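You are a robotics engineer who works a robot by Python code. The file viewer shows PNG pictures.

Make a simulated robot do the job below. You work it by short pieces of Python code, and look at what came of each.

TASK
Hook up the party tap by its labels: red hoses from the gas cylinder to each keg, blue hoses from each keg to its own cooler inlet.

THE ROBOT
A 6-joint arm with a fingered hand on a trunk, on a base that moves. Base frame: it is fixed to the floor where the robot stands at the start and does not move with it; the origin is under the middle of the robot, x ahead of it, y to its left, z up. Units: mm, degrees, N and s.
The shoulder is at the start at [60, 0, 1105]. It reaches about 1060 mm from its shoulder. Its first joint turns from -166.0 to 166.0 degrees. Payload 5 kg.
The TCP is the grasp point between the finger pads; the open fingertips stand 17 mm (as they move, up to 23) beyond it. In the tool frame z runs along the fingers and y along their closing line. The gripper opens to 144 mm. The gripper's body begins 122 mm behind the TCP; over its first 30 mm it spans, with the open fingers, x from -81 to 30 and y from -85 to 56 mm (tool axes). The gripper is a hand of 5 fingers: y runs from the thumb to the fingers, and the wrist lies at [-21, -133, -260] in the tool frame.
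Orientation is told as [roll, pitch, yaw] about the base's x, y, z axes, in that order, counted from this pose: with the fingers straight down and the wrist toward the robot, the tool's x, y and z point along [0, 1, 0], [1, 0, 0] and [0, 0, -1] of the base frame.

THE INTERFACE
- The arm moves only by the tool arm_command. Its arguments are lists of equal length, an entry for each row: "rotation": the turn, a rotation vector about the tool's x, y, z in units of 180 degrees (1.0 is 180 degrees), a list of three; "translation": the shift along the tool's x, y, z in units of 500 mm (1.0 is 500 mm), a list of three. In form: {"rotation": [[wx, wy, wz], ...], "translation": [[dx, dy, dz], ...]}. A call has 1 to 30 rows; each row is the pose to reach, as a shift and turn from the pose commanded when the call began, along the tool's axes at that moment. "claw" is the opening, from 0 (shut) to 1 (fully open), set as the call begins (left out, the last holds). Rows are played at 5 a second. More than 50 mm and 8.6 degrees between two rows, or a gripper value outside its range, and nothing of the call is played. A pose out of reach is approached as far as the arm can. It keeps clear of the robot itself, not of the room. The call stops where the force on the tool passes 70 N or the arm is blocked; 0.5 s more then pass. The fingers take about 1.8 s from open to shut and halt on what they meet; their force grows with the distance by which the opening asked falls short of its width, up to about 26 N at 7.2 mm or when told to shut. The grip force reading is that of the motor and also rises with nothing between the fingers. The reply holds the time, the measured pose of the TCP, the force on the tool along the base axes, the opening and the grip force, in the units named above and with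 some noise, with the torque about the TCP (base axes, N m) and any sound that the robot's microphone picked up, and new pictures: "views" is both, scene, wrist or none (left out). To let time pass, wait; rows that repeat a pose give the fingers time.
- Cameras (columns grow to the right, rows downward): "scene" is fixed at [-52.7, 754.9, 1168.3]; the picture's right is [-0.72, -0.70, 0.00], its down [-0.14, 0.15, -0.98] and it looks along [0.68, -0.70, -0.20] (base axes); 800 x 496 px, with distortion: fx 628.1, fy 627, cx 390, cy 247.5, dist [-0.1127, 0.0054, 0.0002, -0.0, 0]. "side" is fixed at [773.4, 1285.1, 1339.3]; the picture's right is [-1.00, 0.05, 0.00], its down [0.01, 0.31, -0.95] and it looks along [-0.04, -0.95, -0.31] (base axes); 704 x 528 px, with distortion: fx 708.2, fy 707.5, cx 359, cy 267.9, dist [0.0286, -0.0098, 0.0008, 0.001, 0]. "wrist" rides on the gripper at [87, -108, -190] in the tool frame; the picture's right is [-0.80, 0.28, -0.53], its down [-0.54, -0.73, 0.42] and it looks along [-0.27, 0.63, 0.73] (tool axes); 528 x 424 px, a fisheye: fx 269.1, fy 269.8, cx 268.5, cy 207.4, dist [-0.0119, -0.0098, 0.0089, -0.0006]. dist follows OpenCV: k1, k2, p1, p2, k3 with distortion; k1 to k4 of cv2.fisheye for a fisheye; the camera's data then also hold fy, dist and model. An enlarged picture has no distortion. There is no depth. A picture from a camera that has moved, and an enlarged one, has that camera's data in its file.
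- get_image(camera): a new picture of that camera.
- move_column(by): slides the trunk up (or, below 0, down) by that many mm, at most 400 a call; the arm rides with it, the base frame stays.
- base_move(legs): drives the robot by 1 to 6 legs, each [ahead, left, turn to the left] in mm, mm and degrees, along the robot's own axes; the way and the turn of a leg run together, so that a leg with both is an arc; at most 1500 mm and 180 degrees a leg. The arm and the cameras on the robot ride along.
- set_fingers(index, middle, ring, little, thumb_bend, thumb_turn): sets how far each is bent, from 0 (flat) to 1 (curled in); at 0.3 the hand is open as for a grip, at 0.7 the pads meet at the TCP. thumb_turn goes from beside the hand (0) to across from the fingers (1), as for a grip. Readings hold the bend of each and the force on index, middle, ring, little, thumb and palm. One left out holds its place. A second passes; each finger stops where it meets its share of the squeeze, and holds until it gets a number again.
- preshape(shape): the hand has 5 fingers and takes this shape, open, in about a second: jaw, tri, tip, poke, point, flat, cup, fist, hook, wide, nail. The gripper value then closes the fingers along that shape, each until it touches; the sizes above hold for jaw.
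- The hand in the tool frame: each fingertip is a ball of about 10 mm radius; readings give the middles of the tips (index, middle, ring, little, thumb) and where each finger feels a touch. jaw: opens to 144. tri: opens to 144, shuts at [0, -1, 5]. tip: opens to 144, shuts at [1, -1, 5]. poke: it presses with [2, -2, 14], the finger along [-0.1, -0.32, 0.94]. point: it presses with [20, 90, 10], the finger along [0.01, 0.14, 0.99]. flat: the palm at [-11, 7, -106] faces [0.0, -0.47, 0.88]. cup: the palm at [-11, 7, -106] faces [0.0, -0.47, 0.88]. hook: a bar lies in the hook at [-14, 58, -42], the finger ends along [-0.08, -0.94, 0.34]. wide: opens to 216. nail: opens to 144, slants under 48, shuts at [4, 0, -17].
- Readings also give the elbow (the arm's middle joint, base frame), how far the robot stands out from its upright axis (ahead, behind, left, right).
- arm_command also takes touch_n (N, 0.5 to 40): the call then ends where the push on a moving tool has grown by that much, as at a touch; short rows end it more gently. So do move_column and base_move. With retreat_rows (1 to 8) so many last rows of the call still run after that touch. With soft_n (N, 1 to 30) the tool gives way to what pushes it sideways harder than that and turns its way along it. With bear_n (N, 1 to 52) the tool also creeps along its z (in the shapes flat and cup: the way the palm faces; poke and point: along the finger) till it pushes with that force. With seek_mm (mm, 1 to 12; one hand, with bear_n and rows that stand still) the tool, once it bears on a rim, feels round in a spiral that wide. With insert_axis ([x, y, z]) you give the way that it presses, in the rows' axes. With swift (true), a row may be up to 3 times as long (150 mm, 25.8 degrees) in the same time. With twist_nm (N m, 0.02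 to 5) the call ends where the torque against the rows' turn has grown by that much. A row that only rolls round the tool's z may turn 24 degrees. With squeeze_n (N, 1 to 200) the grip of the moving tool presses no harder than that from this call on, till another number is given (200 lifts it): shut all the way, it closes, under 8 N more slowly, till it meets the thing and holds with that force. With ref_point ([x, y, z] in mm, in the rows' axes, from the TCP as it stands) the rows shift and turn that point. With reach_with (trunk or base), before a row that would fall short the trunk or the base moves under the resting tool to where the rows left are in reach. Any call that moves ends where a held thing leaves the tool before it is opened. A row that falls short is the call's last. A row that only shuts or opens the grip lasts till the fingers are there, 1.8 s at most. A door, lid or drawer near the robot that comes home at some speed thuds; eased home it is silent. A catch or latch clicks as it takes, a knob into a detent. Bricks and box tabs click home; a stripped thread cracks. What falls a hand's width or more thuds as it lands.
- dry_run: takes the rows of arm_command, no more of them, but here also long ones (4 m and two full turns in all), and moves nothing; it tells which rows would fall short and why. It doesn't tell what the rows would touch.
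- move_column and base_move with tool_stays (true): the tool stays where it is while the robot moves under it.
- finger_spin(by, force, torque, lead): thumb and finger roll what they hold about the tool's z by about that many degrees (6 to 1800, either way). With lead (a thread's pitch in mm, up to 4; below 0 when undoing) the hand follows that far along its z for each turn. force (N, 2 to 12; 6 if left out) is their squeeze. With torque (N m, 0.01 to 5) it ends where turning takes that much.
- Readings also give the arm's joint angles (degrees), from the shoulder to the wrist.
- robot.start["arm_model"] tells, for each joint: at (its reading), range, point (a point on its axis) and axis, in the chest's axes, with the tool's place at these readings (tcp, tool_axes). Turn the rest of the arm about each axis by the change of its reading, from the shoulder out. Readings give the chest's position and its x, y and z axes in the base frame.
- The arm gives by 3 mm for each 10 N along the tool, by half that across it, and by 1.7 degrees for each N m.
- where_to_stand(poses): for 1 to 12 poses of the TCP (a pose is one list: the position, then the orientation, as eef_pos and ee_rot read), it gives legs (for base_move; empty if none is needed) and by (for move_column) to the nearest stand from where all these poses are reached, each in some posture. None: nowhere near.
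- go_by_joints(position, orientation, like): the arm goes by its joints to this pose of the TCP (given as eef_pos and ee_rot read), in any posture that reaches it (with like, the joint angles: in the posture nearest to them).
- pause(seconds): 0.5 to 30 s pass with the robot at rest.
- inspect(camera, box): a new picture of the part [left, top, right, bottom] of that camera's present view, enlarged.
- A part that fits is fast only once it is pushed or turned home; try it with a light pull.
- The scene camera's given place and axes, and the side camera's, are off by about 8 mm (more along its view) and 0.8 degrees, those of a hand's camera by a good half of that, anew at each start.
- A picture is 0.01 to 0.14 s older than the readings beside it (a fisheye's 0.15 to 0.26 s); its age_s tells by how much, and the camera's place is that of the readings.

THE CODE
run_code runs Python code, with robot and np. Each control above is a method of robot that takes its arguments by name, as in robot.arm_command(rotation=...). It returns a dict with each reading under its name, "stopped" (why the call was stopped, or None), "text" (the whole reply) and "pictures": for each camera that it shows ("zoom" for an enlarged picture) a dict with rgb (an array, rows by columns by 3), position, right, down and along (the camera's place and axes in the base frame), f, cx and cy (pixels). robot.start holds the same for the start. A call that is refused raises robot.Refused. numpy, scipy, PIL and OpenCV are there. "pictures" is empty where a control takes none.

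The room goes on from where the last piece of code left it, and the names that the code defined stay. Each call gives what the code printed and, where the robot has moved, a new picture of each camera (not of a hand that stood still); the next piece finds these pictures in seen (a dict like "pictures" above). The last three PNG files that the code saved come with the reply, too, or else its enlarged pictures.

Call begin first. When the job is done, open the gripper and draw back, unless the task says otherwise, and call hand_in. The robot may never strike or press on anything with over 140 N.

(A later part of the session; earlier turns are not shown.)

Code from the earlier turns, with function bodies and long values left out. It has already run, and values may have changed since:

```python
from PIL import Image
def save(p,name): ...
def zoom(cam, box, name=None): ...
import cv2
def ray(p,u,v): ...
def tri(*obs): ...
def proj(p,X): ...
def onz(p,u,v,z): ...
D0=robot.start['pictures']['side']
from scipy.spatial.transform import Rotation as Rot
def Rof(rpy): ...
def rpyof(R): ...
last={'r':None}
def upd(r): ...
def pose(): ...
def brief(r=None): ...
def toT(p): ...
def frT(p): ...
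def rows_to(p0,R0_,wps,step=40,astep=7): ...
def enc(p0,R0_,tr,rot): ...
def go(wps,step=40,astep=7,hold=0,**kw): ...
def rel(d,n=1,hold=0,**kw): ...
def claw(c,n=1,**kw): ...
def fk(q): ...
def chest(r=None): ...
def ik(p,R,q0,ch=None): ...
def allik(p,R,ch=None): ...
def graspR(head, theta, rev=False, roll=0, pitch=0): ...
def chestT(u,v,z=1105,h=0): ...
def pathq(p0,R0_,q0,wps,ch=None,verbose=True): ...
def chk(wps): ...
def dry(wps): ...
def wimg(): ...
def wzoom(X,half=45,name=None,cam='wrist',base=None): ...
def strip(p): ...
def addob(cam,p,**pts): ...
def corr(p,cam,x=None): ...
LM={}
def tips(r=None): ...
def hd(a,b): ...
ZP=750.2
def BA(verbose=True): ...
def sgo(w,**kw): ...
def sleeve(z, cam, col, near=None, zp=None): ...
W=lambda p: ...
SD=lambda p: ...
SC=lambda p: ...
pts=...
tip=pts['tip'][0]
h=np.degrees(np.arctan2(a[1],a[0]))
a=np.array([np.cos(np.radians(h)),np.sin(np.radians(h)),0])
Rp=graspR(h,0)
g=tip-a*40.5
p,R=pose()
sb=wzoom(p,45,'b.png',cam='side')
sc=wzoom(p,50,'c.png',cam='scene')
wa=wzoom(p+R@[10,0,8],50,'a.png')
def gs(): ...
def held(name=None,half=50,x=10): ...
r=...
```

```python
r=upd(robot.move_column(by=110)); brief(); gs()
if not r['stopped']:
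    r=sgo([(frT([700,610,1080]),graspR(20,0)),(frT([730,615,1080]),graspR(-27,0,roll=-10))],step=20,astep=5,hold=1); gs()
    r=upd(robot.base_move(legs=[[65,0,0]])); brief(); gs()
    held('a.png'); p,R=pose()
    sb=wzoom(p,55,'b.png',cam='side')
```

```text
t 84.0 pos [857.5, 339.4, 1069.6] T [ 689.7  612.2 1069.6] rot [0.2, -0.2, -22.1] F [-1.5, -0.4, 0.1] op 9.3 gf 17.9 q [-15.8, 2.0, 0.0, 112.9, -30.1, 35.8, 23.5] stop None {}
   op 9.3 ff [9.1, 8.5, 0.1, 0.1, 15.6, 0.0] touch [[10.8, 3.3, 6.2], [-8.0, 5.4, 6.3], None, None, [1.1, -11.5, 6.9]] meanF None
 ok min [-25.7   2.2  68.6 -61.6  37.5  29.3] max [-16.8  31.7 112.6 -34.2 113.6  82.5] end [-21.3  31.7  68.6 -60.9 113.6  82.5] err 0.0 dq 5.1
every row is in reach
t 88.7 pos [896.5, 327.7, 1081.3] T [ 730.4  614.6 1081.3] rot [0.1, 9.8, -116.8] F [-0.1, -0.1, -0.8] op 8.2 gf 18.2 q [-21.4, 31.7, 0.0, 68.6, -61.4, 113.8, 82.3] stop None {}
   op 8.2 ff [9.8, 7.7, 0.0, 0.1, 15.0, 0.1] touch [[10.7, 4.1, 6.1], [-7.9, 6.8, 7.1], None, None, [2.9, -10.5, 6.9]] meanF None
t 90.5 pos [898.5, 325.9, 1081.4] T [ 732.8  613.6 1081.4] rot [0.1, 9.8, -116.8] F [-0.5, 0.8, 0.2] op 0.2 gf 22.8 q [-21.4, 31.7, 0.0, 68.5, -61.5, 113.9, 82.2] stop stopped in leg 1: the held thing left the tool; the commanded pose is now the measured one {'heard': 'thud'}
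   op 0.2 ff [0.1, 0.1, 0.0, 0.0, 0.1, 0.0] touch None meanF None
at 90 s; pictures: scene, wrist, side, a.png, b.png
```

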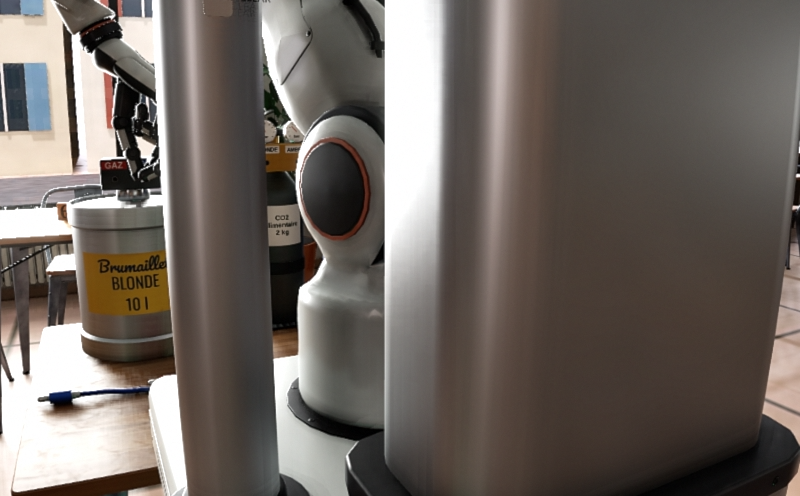

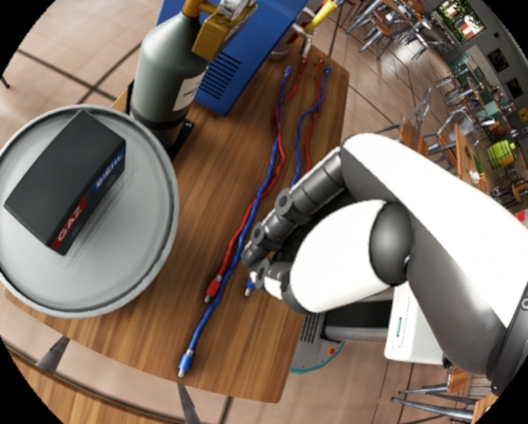

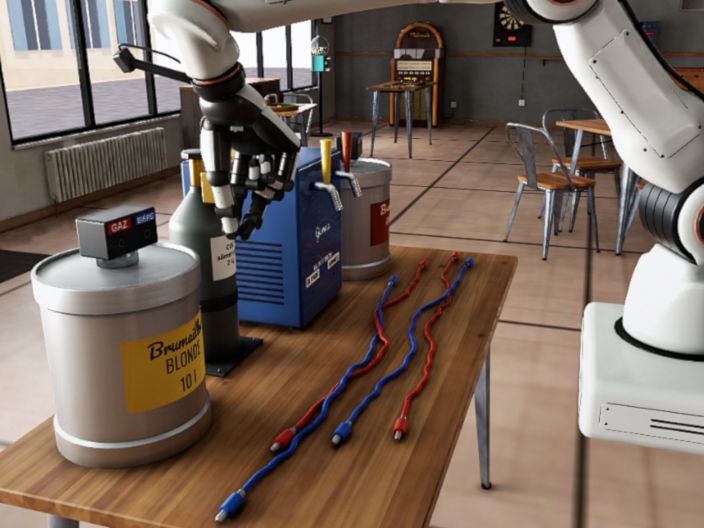

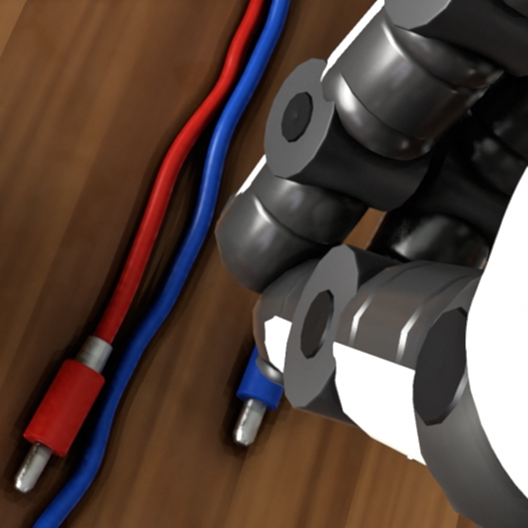

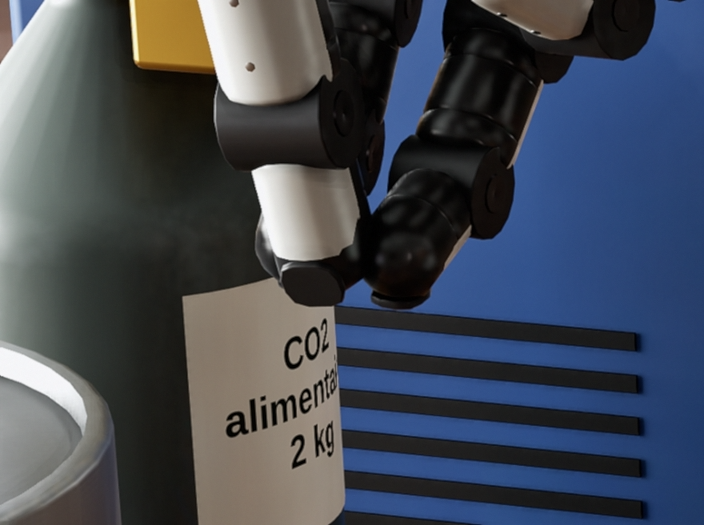

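```python
X=onz(SD(D0),231,505,ZP); print(toT(X))
sb=wzoom(X,45,'b.png',cam='side')
sc=wzoom(X,50,'c.png',cam='scene')
wa=wzoom(X,35,'a.png')
for (u,v,z) in [(135,470,1115),(135,470,1060),(135,520,1115),(135,520,1060),(150,560,1115)]:
    ch=chestT(u,v,z);print(u,v,z)
    Rp=graspR(70,0);p=frT([660,740,758])
    for q in allik(p,Rp,ch):
        if q[5]<0: continue
        print(q)
        pathq(p,Rp,q,[(frT([690,660,900]),graspR(60,0)),(frT([720,620,1070]),graspR(10,0)),(frT([800,610,1070]),graspR(-27,0,roll=-10)),(LM['K1beer']-frT([20,0,-8]),graspR(-27,0,roll=-10))],ch)
```

```text
[681.8 767.7 750.2]
135 470 1115
[ -36.8   33.9    0.   125.  -121.2   27.   140.2]
 ok min [ -35.9    9.5   48.4 -117.    24.9   73.3] max [-18.2  45.7 128.1 -60.4 120.4 136.3] end [-18.2  45.7  48.4 -65.6 120.4  73.3] err 0.0 dq 6.0
135 470 1060
[ -36.8   25.5    0.   126.7 -104.7   24.7  123.6]
 ok min [-35.9   4.9  37.8 -99.4  24.6  61.3] max [-18.2  47.4 127.8 -59.5 133.6 118.2] end [-18.2  47.4  37.8 -74.6 133.6  61.3] err 0.0 dq 7.4
135 520 1115
[ -30.9   31.8    0.   129.9 -134.5   26.6  148.9]
 ok min [ -29.8    6.1   54.2 -130.3   21.1   73.8] max [-14.2  42.2 132.2 -59.  114.7 145.1] end [-14.2  42.2  54.2 -63.  114.7  73.8] err 0.0 dq 7.7
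135 520 1060
[ -30.9   22.8    0.   131.6 -117.    22.4  132.4]
 ok min [ -29.8    1.5   45.3 -110.6   20.9   63.8] max [-14.2  42.9 132.2 -58.1 126.  126.1] end [-14.2  42.9  45.3 -70.  126.   63.8] err 0.0 dq 7.7
150 560 1115
[ -26.5   29.5    0.   135.3 -146.3   28.1  156.4]
 ok min [ -25.4    1.8   62.6 -142.4   17.9   75.6] max [-11.1  37.  137.2 -57.6 108.7 153.2] end [-11.1  37.   62.6 -60.4 108.7  75.6] err 0.0 dq 9.8
at 90 s; pictures: b.png, c.png, a.png
```

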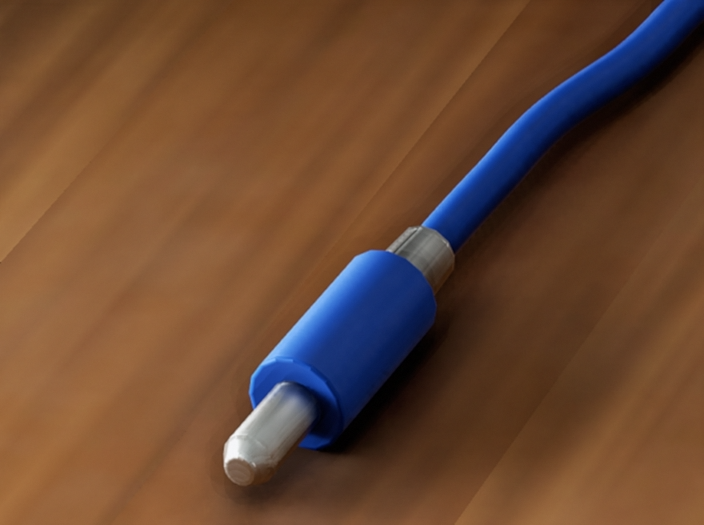

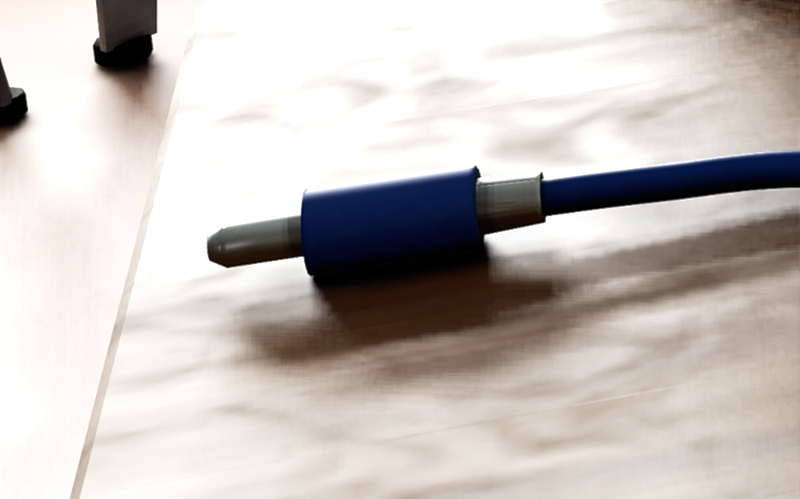

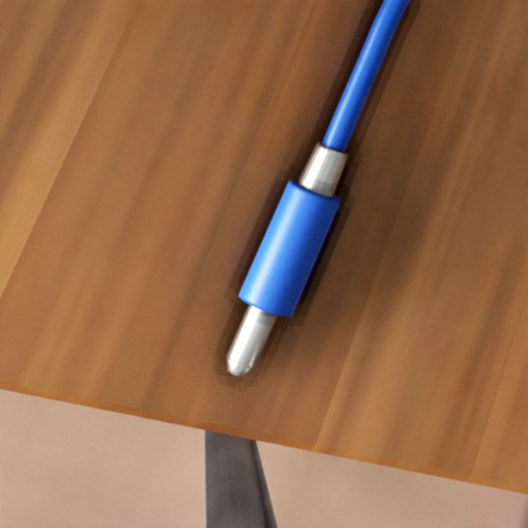

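```python
tip,e1=tri((W(wa),237,376),(SD(sb),240,470),(SC(sc),208,247)); fer,e2=tri((W(wa),333,150),(SC(sc),543,197))
print(toT(tip),e1,toT(fer),e2)
def hvec(h): return np.array([np.cos(np.radians(h)),np.sin(np.radians(h)),0])
def hof(a): return float(np.degrees(np.arctan2(a[1],a[0])))
h=hof(tip-fer); a=hvec(h); print(h)
sgo([(frT([640,640,1060]),graspR(10,0))],claw=0.3,step=30,astep=6)
r=upd(robot.base_move(legs=[[65,0,0]])); brief(); print(toT(r['chest position']))
Rp=graspR(h,0); g=tip-a*39; g[2]=772
sgo([(g+[0,0,110],graspR(h-10,0)),(g,Rp)],step=25,astep=5,hold=3)
def settle(p,R,n=2,tol=0.7):
    for i in range(n):
        p0,R0_=pose()
        if np.linalg.norm(p0-p)<tol: break
        go([(p,R)],hold=2)
    return last['r']
settle(g,Rp); brief()
wa=wzoom(tip-a*30,50,'a.png'); print(proj(W(wa),[tip,fer]))
```

```text
[683.5 801.4 749.7] [0.6, 0.3, 0.6] [680.  739.5 749.3] [0.5, 0.5]
66.80881406084647
 ok min [-32.7  11.4  71.8 -64.1  86.   82.2] max [-22.1  29.7 102.7 -60.9 111.   82.7] end [-32.7  11.4 102.7 -64.1  86.   82.2] err 0.0 dq 3.0
every row is in reach
t 92.4 pos [821.1, 382.4, 1060.4] T [ 640.8  640.2 1060.4] rot [-0.1, -0.2, -79.9] F [0.4, -0.3, 0.2] op 42.1 gf 0.1 q [-32.9, 11.9, 0.0, 102.4, -64.3, 86.2, 82.1] stop None {}
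t 93.8 pos [880.6, 361.6, 1059.5] T [ 703.8  641.  1059.5] rot [-0.2, -0.1, -80.0] F [0.2, 0.4, 0.5] op 42.1 gf 0.1 q [-32.9, 11.9, 0.0, 102.4, -64.2, 86.3, 82.1] stop None {}
[ 137.9  474.  1116.4]
 ok min [ -40.5   11.9  104.2 -106.5   27.5   83. ] max [-33.5  34.3 120.4 -63.   82.8 128.5] end [ -38.1   34.3  120.2 -106.5   27.5  128.5] err 0.0 dq 6.9
every row is in reach
t 97.7 pos [900.6, 482.1, 771.4] T [681.4 761.  771.4] rot [0.2, 0.4, -23.4] F [-0.1, 0.4, 0.5] op 42.1 gf 0.0 q [-37.9, 34.1, 0.0, 120.2, -105.7, 27.0, 127.9] stop None {}
t 99.1 pos [899.7, 483.6, 772.6] T [680.  762.2 772.6] rot [0.1, 0.1, -23.5] F [-0.1, -0.3, 0.9] op 42.1 gf 0.0 q [-38.4, 34.1, 0.0, 120.3, -105.8, 27.8, 128.2] stop None {}
[[125.9 174.6]
 [407.1 338.9]]
at 99 s; pictures: scene, wrist, side, a.png
```

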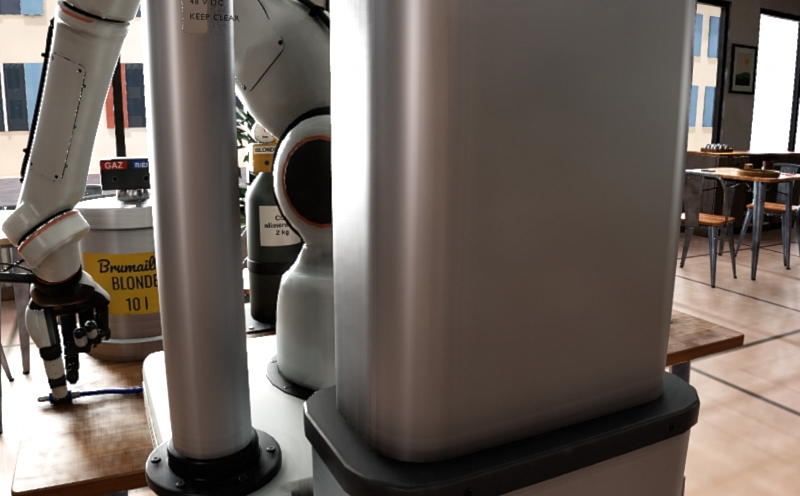

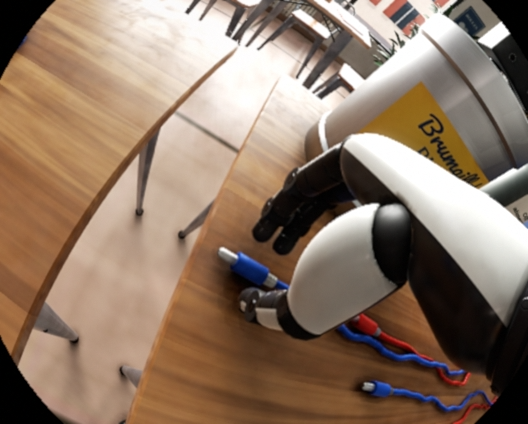

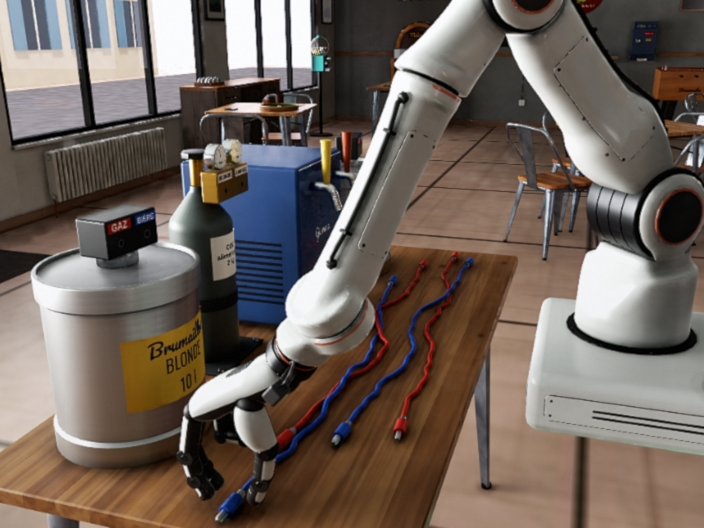

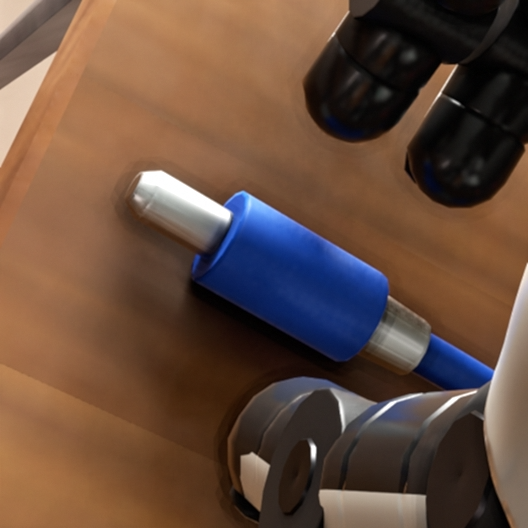

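```python
tip=onz(W(wa),133,190,ZP); fer=onz(W(wa),422,353,ZP); h=hof(tip-fer); a=hvec(h); print(toT(tip),toT(fer),h)
Rp=graspR(h,0); g=tip-a*39; g[2]=766
settle(g,Rp); brief()
r=rel([0,0,-12],n=8,touch_n=3); brief(); gs()
r=claw(0.0,n=8,squeeze_n=6); brief(); gs(); print(r['fingertips'])
r=rel([0,0,15],n=3,hold=1); brief(); gs()
p,R=pose()
def montage(ims,name,cols=2,scale=1.0):
    ims=[np.asarray(i).astype(np.uint8) for i in ims]
    if scale!=1: ims=[cv2.resize(i,None,fx=scale,fy=scale,interpolation=cv2.INTER_AREA) for i in ims]
    H=max(i.shape[0] for i in ims);W_=max(i.shape[1] for i in ims);rows=(len(ims)+cols-1)//cols
    M=np.zeros((rows*H,cols*W_,3),np.uint8)
    for k,i in enumerate(ims): M[(k//cols)*H:(k//cols)*H+i.shape[0],(k%cols)*W_:(k%cols)*W_+i.shape[1]]=i
    Image.fromarray(M).save(name)
A=[];B=[]
for i in range(4):
    A.append(wzoom(p,45,cam='scene')['rgb']); B.append(wzoom(p,40,cam='side')['rgb'])
    if i<3:
        r=upd(robot.pause(seconds=6)); print(r['clock'],r['gripper_force'],r['stopped']); gs()
montage(A,'a.png',scale=0.7); montage(B,'b.png',scale=0.7)
```

```text
[681.3 799.3 750.2] [678.4 736.2 750.2] 67.44247076009027
t 100.4 pos [899.1, 482.4, 765.6] T [679.9 760.8 765.6] rot [0.0, 0.0, -22.5] F [0.1, -0.9, 0.2] op 42.1 gf 0.1 q [-38.0, 34.8, 0.0, 120.7, -109.5, 27.4, 131.1] stop None {}
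t 102.5 pos [897.8, 481.6, 758.9] T [678.9 759.6 758.9] rot [0.0, 0.1, -22.5] F [-0.1, -0.3, 0.8] op 42.7 gf 0.0 q [-38.0, 35.9, 0.0, 120.4, -111.0, 27.5, 132.7] stop stopped in row 8: the force on the tool changed by as much as was asked; the commanded pose now lies on the row's line, as far along as the tool got {}
   op 42.7 ff [0.0, 0.0, 0.1, 0.1, 0.6, 0.0] touch [None, None, None, None, [4.6, -37.8, 18.4]] meanF None
t 105.5 pos [897.7, 481.7, 759.2] T [678.8 759.7 759.2] rot [0.0, 0.1, -22.5] F [-0.2, 0.5, 1.1] op 10.1 gf 6.2 q [-38.0, 35.9, 0.0, 120.4, -111.0, 27.5, 132.7] stop None {}
   op 10.1 ff [2.9, 2.9, 0.0, 0.0, 7.0, 0.0] touch [[12.5, 7.4, 6.6], [-7.9, 7.3, 5.8], None, None, [1.7, -10.8, 7.9]] meanF [-0.32, 0.24, 1.6]
[[11.8, 14.6, 5.8], [-11.9, 15.5, 5.0], [-35.7, -6.9, -92.7], [-52.2, -7.3, -99.5], [0.0, -18.3, 4.2]]
t 106.5 pos [898.0, 482.8, 771.9] T [678.7 760.8 771.9] rot [0.0, 0.0, -22.5] F [0.0, 0.2, -0.6] op 10.1 gf 6.2 q [-38.1, 33.8, 0.0, 120.9, -107.6, 27.2, 129.1] stop None {}
   op 10.1 ff [2.9, 3.0, 0.0, 0.1, 5.7, 0.0] touch [[12.6, 6.5, 6.1], [-8.3, 7.6, 6.3], None, None, [0.1, -9.2, 6.1]] meanF None
112.5 5.9 None
   op 9.4 ff [3.3, 2.9, 0.0, 0.0, 6.1, 0.0] touch [[11.9, 7.2, 6.0], [-8.2, 8.2, 6.0], None, None, [0.7, -9.7, 7.1]] meanF [-0.24, -0.11, -0.26]
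118.5 6.0 None
   op 9.4 ff [3.3, 2.8, 0.0, 0.0, 6.3, 0.1] touch [[11.8, 6.7, 6.1], [-8.5, 7.8, 6.1], None, None, [1.6, -9.3, 7.3]] meanF [-0.13, -0.2, -0.23]
124.5 4.8 None
   op 9.0 ff [2.3, 2.4, 0.1, 0.1, 4.5, 0.1] touch [[12.2, 7.6, 7.1], [-7.9, 8.3, 6.6], None, None, [0.2, -7.9, 6.9]] meanF [-0.07, -0.2, -0.32]
at 124 s; pictures: scene, wrist, side, a.png, b.png
```

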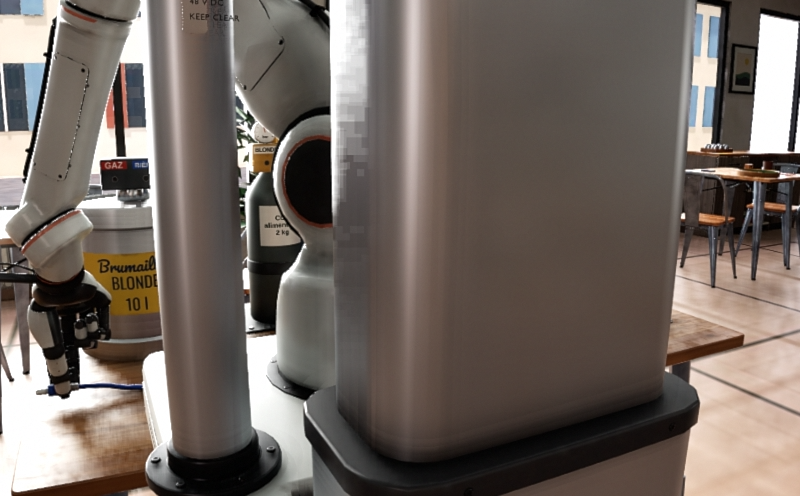

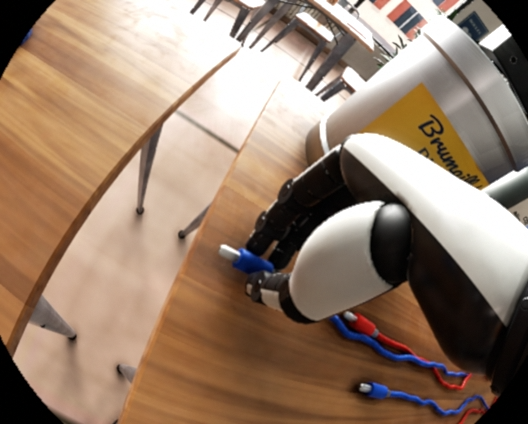

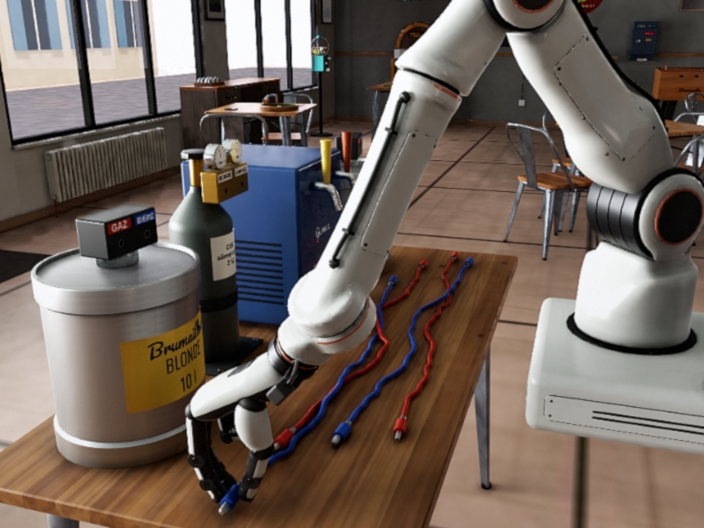

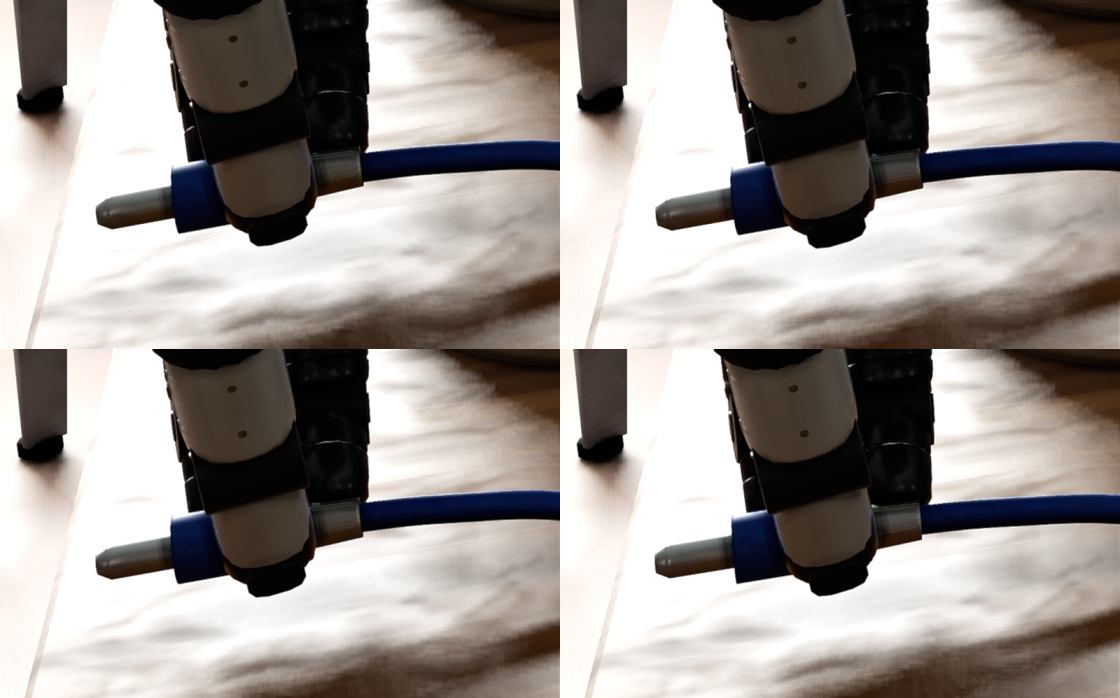

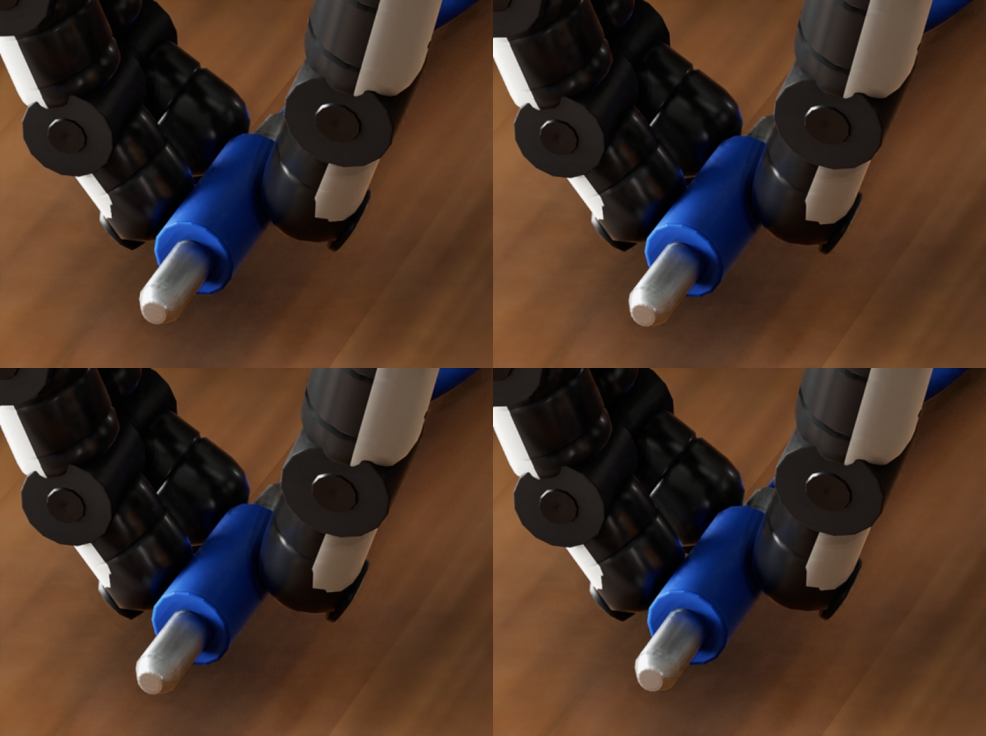

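```python
b=wimg()
for uv in [(278,80),(215,205),(170,310),(128,410)]: print(toT(onz(W(b),*uv,740)))
wa=wzoom(frT([640,818,740]),60,'a.png'); print(proj(W(wa),[frT([600,818,740]),frT([680,818,740])]))
held('b.png')
```

```text
[1032.1  821.3  740. ]
[728.5 816.9 740. ]
[616.4 815.1 740. ]
[524.6 818.  740. ]
[[200.8 427.2]
 [369.3  91.6]]
at 124 s; pictures: a.png, b.png
```

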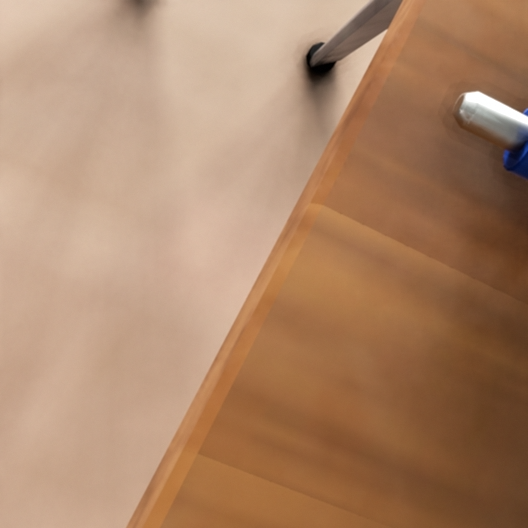

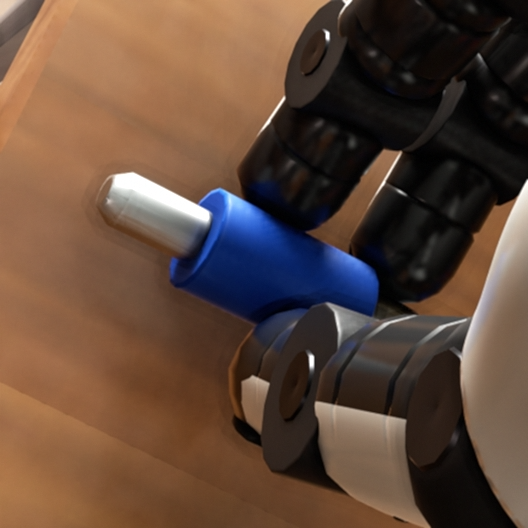

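```python
print('blue base',toT(onz(W(b),22,40,740)),'other table edge',[toT(onz(W(b),*uv,740)) for uv in [(238,47),(120,175),(10,360)]])
Re=graspR(-20,0)
w=[(frT([680,775,790]),graspR(30,0)),(frT([680,808,775]),Re),(frT([680,808,759]),Re),(frT([680,812,755]),graspR(-20,0,roll=13))]
chk(w);dry(w)
```

```text
blue base [ 780.4 1172.8  740. ] other table edge [array([1054.8,  919.8,  740. ]), array([700.7, 911. , 740. ]), array([512.8, 914.5, 740. ])]
 ok min [ -48.8   34.2   56.  -103.5   28.9  109.8] max [-38.8  70.9 120.2 -53.3 115.5 127.3] end [-48.8  70.9  56.  -68.8 115.5 109.8] err 0.0 dq 5.0
every row is in reach
at 124 s; pictures: scene, wrist, side
```

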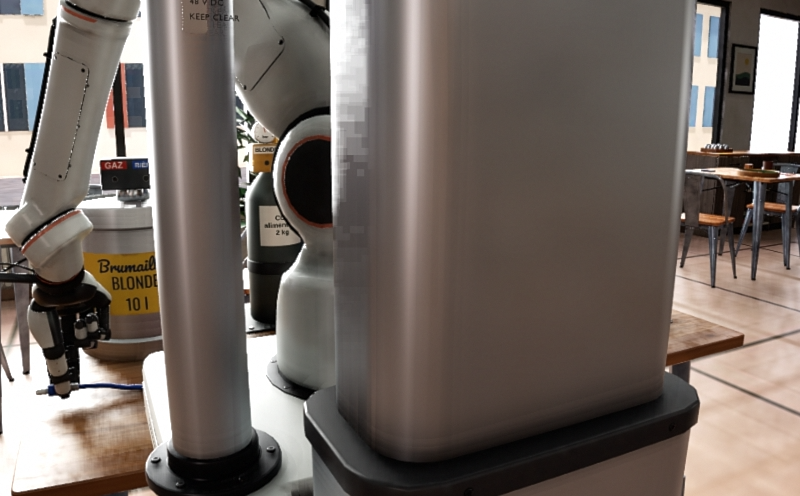

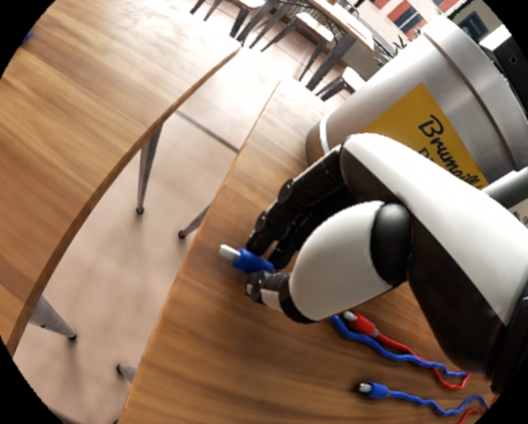

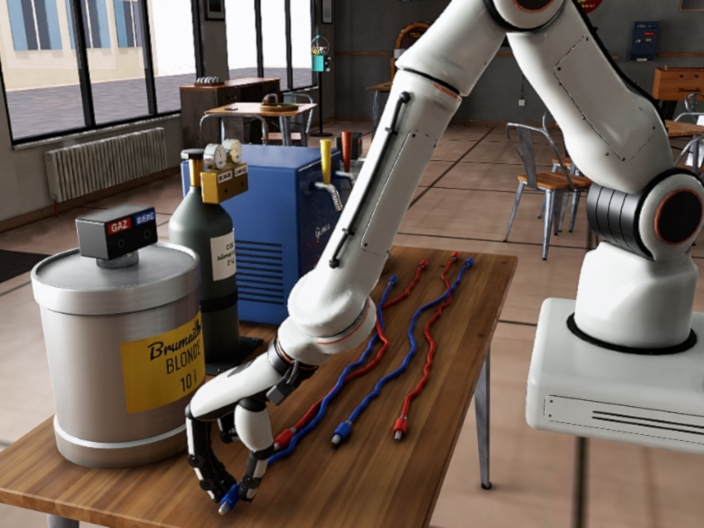

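```python
r=go([(frT([680,775,778]),graspR(30,0)),(frT([680,808,770]),Re)],step=25,astep=7,hold=2); brief(); gs()
if not r['stopped']:
    r=rel([0,0,-12],n=6,touch_n=3); brief(); gs()
p,R=pose()
held('a.png'); sc=wzoom(p,45,'c.png',cam='scene')
```

```text
t 128.0 pos [915.7, 526.8, 770.1] T [680.3 808.2 770.1] rot [0.3, 0.1, -110.2] F [-0.9, -1.0, -0.3] op 9.5 gf 4.2 q [-45.5, 57.4, 0.0, 73.6, -53.6, 93.4, 119.6] stop None {}
   op 9.5 ff [1.9, 2.4, 0.0, 0.0, 4.0, 0.1] touch [[11.2, 7.6, 6.2], [-12.2, 8.0, 8.3], None, None, [1.2, -9.6, 5.4]] meanF [-0.28, -0.12, 0.14]
t 129.6 pos [915.8, 525.0, 758.1] T [681.  806.6 758.1] rot [0.2, 0.1, -110.1] F [-1.0, 0.1, 1.2] op 9.9 gf 5.6 q [-45.4, 58.7, 0.0, 73.3, -53.2, 92.3, 120.5] stop None {}
   op 9.9 ff [2.9, 3.2, 0.0, 0.1, 5.6, 0.1] touch [[11.0, 7.7, 6.7], [-11.7, 8.1, 7.6], None, None, [1.4, -8.4, 5.9]] meanF None
at 130 s; pictures: scene, wrist, side, a.png, c.png
```

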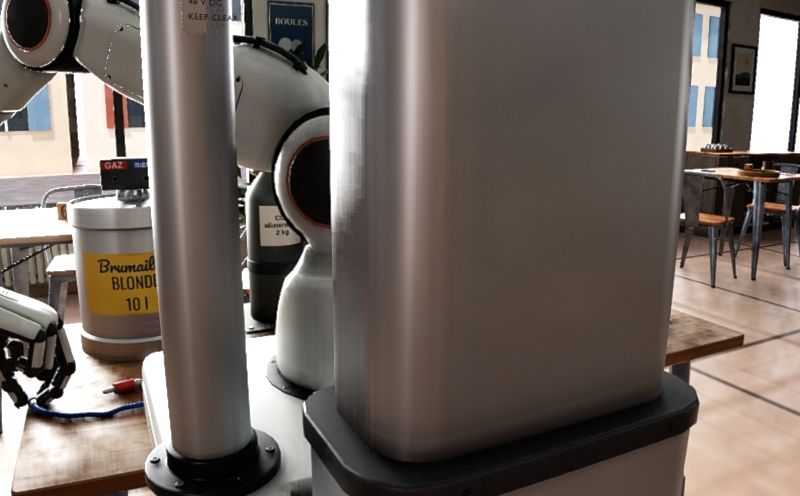

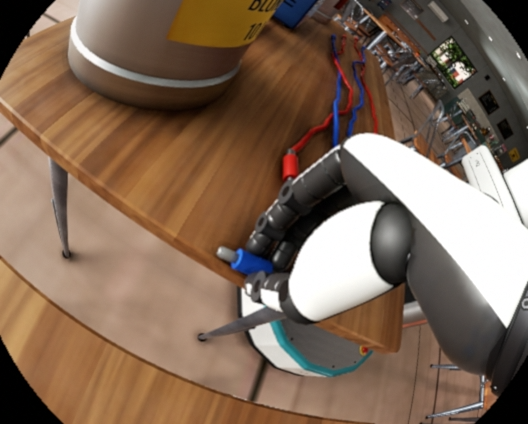

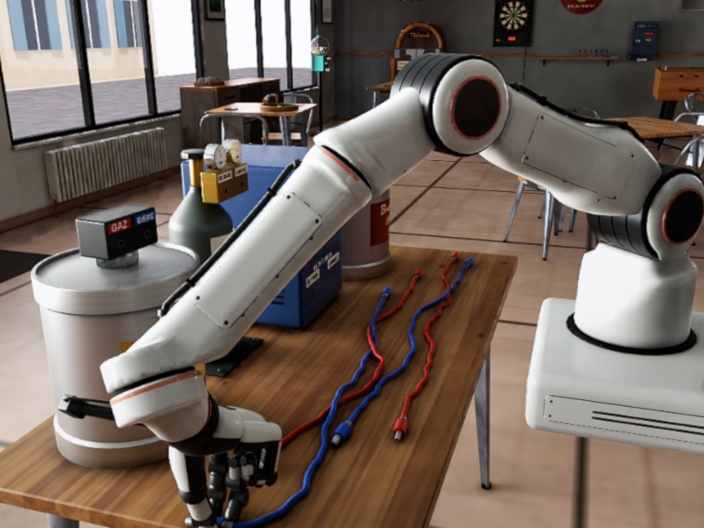

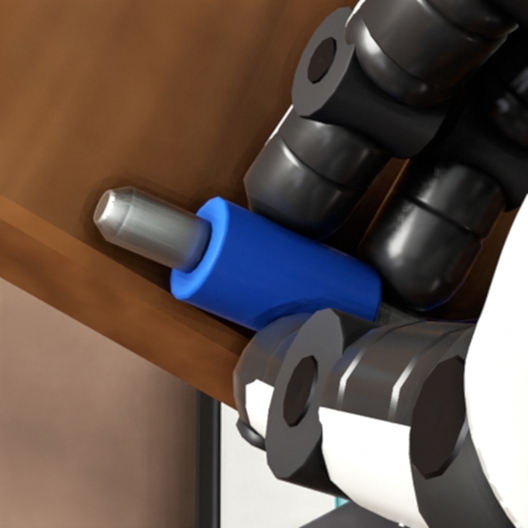

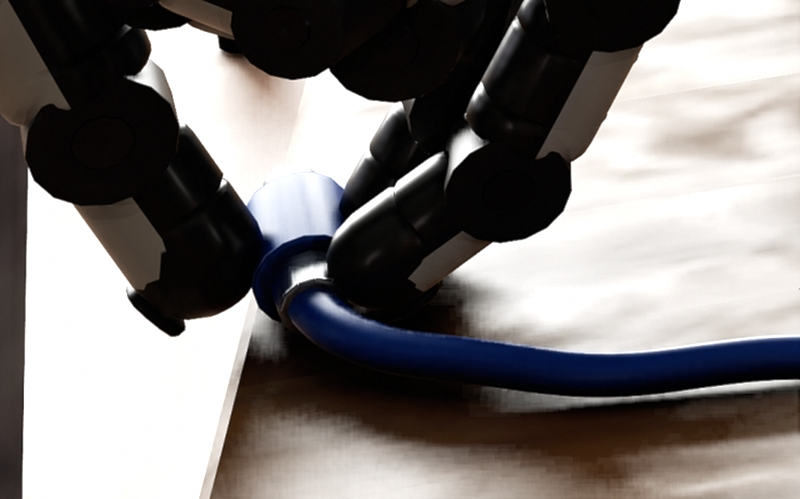

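```python
print(last['r']['fingertips'])
p0,R0_=pose()
piv=p0+R0_@[0,18,19]
def rollabout(p0,R0_,piv,axis,deg):
    Q=Rot.from_rotvec(axis*np.radians(deg)).as_matrix(); return piv+Q@(p0-piv),Q@R0_
for d in (6,12):
    p,R=rollabout(p0,R0_,piv,-R0_[:,0],d)
    r=go([(p,R)],astep=2,hold=2); brief(); gs(); print(r['fingertips'])
held('a.png'); sc=wzoom(p,45,'c.png',cam='scene')
```

```text
[[11.6, 15.1, 6.6], [-12.9, 14.8, 5.5], [-35.6, -6.9, -91.9], [-52.2, -8.0, -99.8], [-0.1, -16.6, 4.7]]
t 131.0 pos [916.8, 527.4, 757.7] T [681.1 809.2 757.7] rot [0.2, -6.2, -110.2] F [0.4, -0.4, 2.7] op 9.9 gf 6.3 q [-47.1, 63.9, 0.0, 65.8, -59.9, 102.8, 116.5] stop None {}
   op 9.9 ff [3.5, 3.6, 0.0, 0.0, 6.2, 0.0] touch [[10.6, 8.1, 6.8], [-12.5, 7.7, 7.3], None, None, [0.7, -7.6, 6.1]] meanF [-0.01, -0.65, 3.02]
[[11.6, 15.1, 6.6], [-12.9, 14.8, 5.5], [-36.5, -5.8, -91.6], [-52.2, -8.0, -99.8], [0.0, -17.1, 4.3]]
t 132.1 pos [916.5, 528.3, 758.1] T [680.5 809.9 758.1] rot [0.2, -11.7, -110.2] F [-0.9, -1.8, 8.5] op 10.4 gf 6.2 q [-48.4, 69.3, 0.0, 58.2, -67.0, 112.9, 111.5] stop None {}
   op 10.4 ff [4.7, 5.7, 0.1, 0.1, 6.8, 0.1] touch [[11.0, 8.1, 5.7], [-12.1, 10.3, 8.8], None, None, [1.2, -7.8, 5.6]] meanF [-0.89, -0.93, 8.77]
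[[11.6, 15.1, 6.6], [-13.9, 16.1, 5.5], [-35.1, -5.9, -93.0], [-52.8, -7.1, -100.1], [-1.0, -15.6, 4.1]]
at 132 s; pictures: scene, wrist, side, a.png, c.png
```

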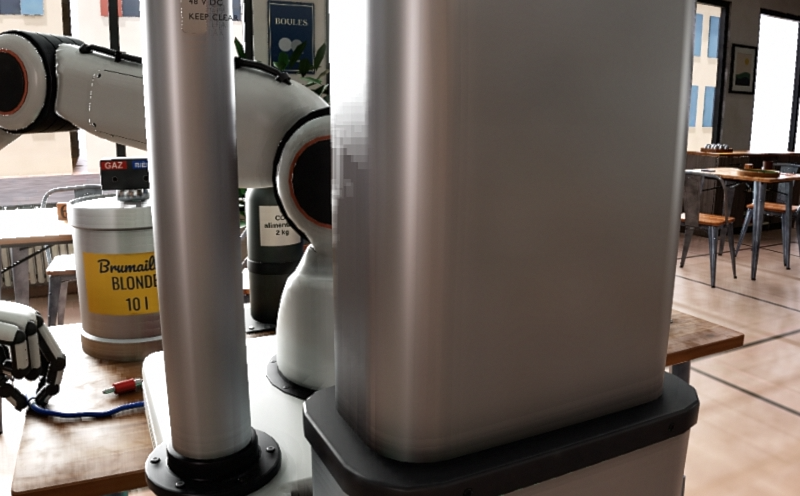

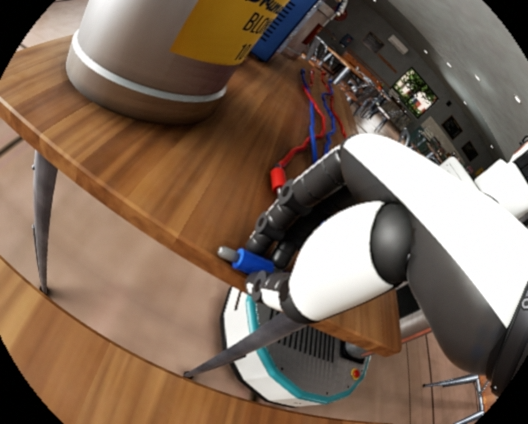

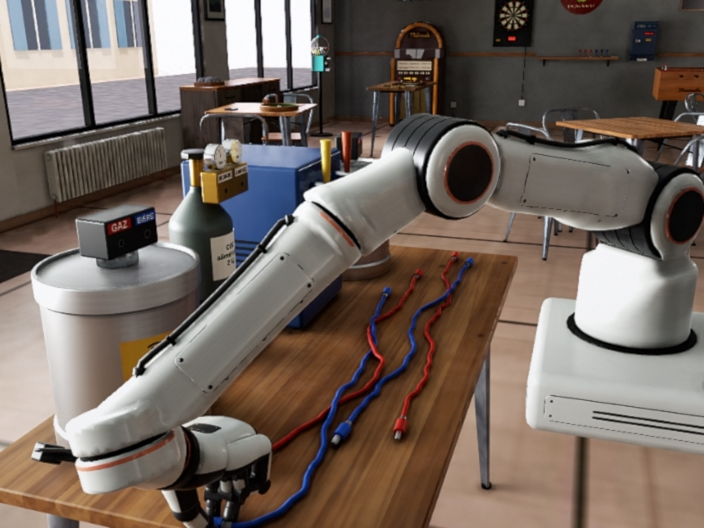

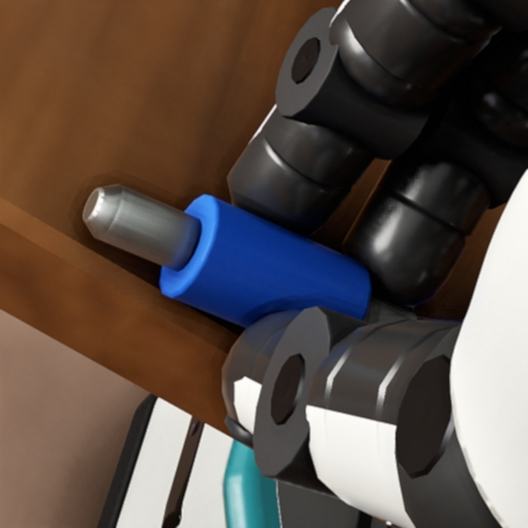

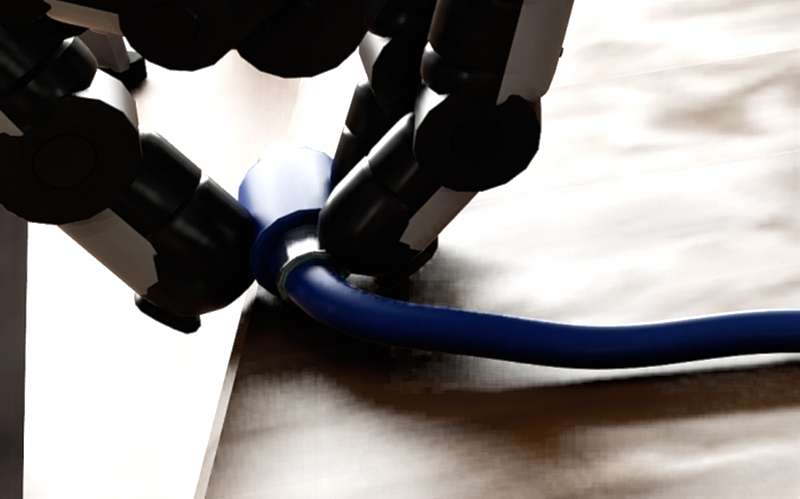

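```python
r=claw(0.2,n=4); brief(); gs(); print(r['fingertips'])
p,R=pose()
held('a.png'); sc=wzoom(p,45,'c.png',cam='scene')
```

```text
t 135.0 pos [917.9, 529.4, 757.6] T [681.5 811.4 757.6] rot [0.3, -11.7, -110.1] F [-0.6, -0.6, -0.4] op 27.4 gf 0.1 q [-48.4, 69.2, 0.0, 58.1, -67.1, 113.1, 111.2] stop None {}
   op 27.4 ff [0.1, 0.0, 0.0, 0.0, 0.1, 0.0] touch None meanF [-0.14, -0.32, 0.45]
[[12.0, 24.8, 5.9], [-11.8, 25.7, 6.3], [-34.6, -9.5, -78.2], [-51.7, -10.6, -86.4], [0.0, -25.7, 5.2]]
at 135 s; pictures: scene, wrist, side, a.png, c.png
```

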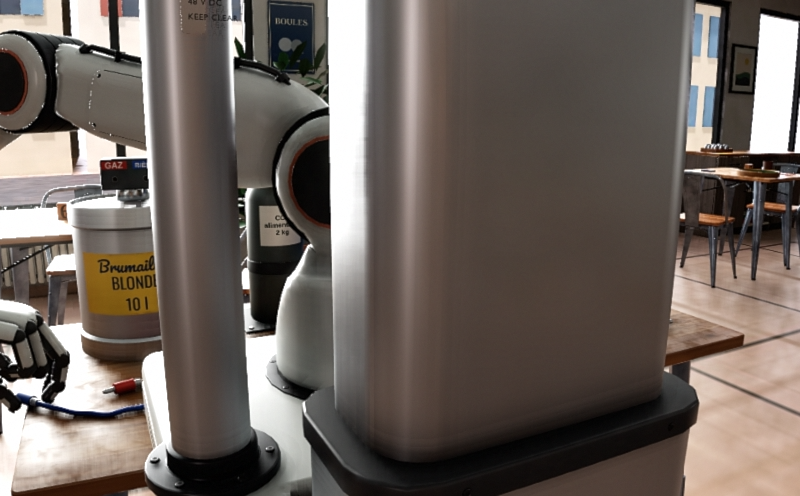

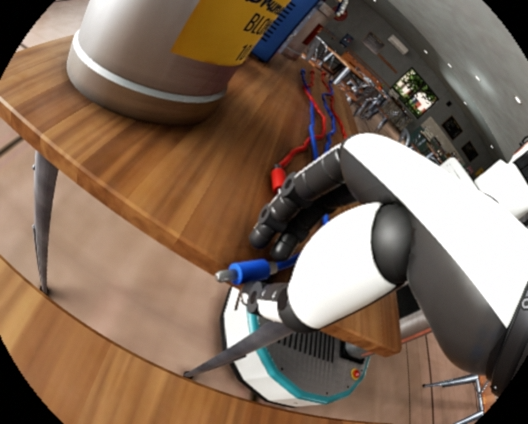

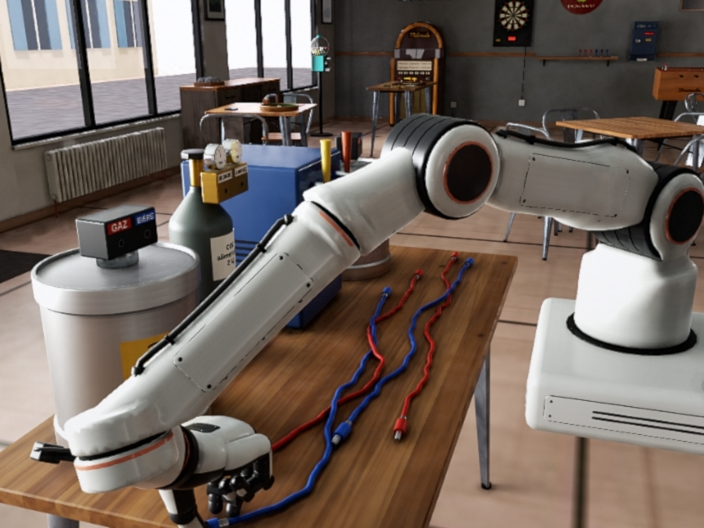

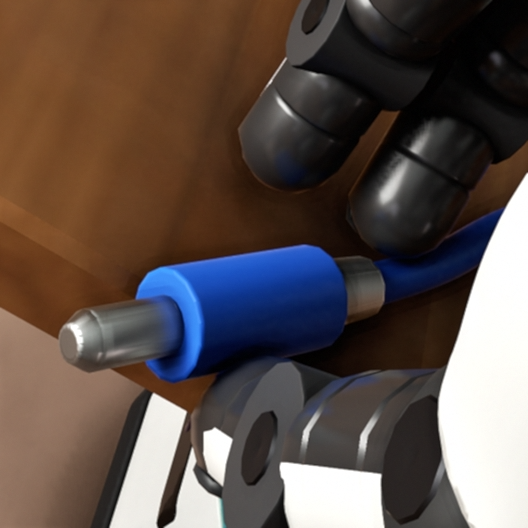

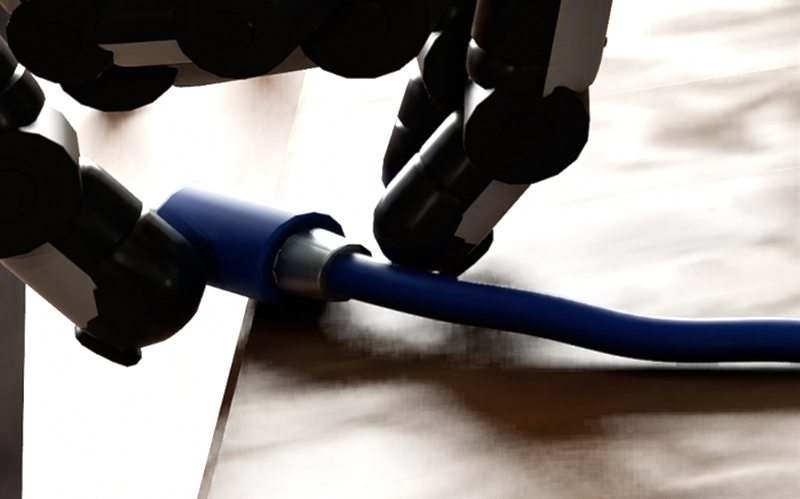

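```python
wa=held('a.png')
p,R=pose()
P=[onz(W(wa),u,v,ZP) for u,v in [(72,343),(172,324),(325,296),(380,285)]]
for X in P: print(toT(X),R.T@(X-p),np.linalg.norm(X-P[0]))
print(hof(P[0]-P[3]))
print(toT(tips()[[0,1,4]]))
```

```text
[718.3 842.4 750.2] [ 36.7 -31.9   1.1] 0.0
[704.1 830.8 750.2] [ 22.6 -20.6   3.4] 18.305156156453748
[678.5 810.1 750.2] [-3.  -0.2  7.5] 51.22733147335574
[667.9 801.4 750.2] [-13.6   8.4   9.2] 64.9567220938988
19.217720340318483
[[693.5 785.9 756.9]
 [669.7 785.  756.6]
 [681.5 835.5 747.3]]
at 135 s; pictures: a.png
```

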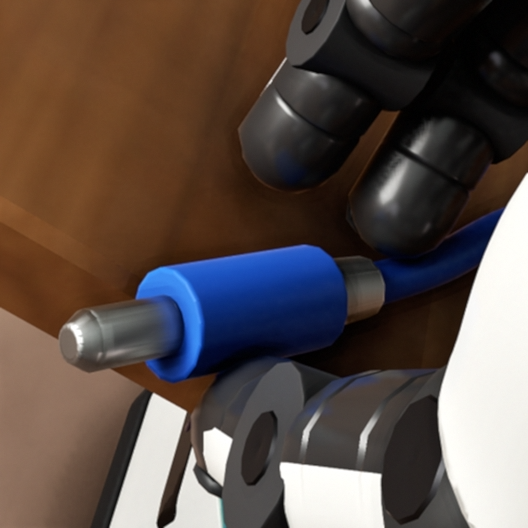

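```python
p0,R0_=pose(); piv=tips()[4]
p,R=rollabout(p0,R0_,piv,np.array([0,0,1.]),34)
p=p-hvec(19)*3+[0,0,-1]
r=sgo([(p,R)],astep=4,hold=2); gs()
wa=held('a.png',half=60); sc=wzoom(p,55,'c.png',cam='scene')
print(toT(tips()[[0,1,4]]))
```

```text
ok min [-52.   56.4  60.6 -73.4  81.  111.9] max [-48.9  67.9  84.4 -67.1 110.1 117.1] end [-52.   56.4  84.4 -73.4  81.  117.1] err 0.0 dq 2.7
every row is in reach
t 137.5 pos [926.6, 527.2, 751.9] T [690.4 812.3 751.9] rot [0.1, -11.6, -75.9] F [0.3, -1.1, 0.2] op 27.4 gf 0.1 q [-52.0, 56.8, 0.0, 84.3, -73.2, 80.7, 117.1] stop None {}
   op 27.4 ff [0.1, 0.7, 0.1, 0.0, 0.1, 0.0] touch [None, [-18.1, 20.7, 16.8], None, None, None] meanF [0.03, -0.17, 0.15]
[[714.8 797.6 751.2]
 [694.2 784.7 751.5]
 [676.9 832.3 741.6]]
at 137 s; pictures: scene, wrist, side, a.png, c.png
```

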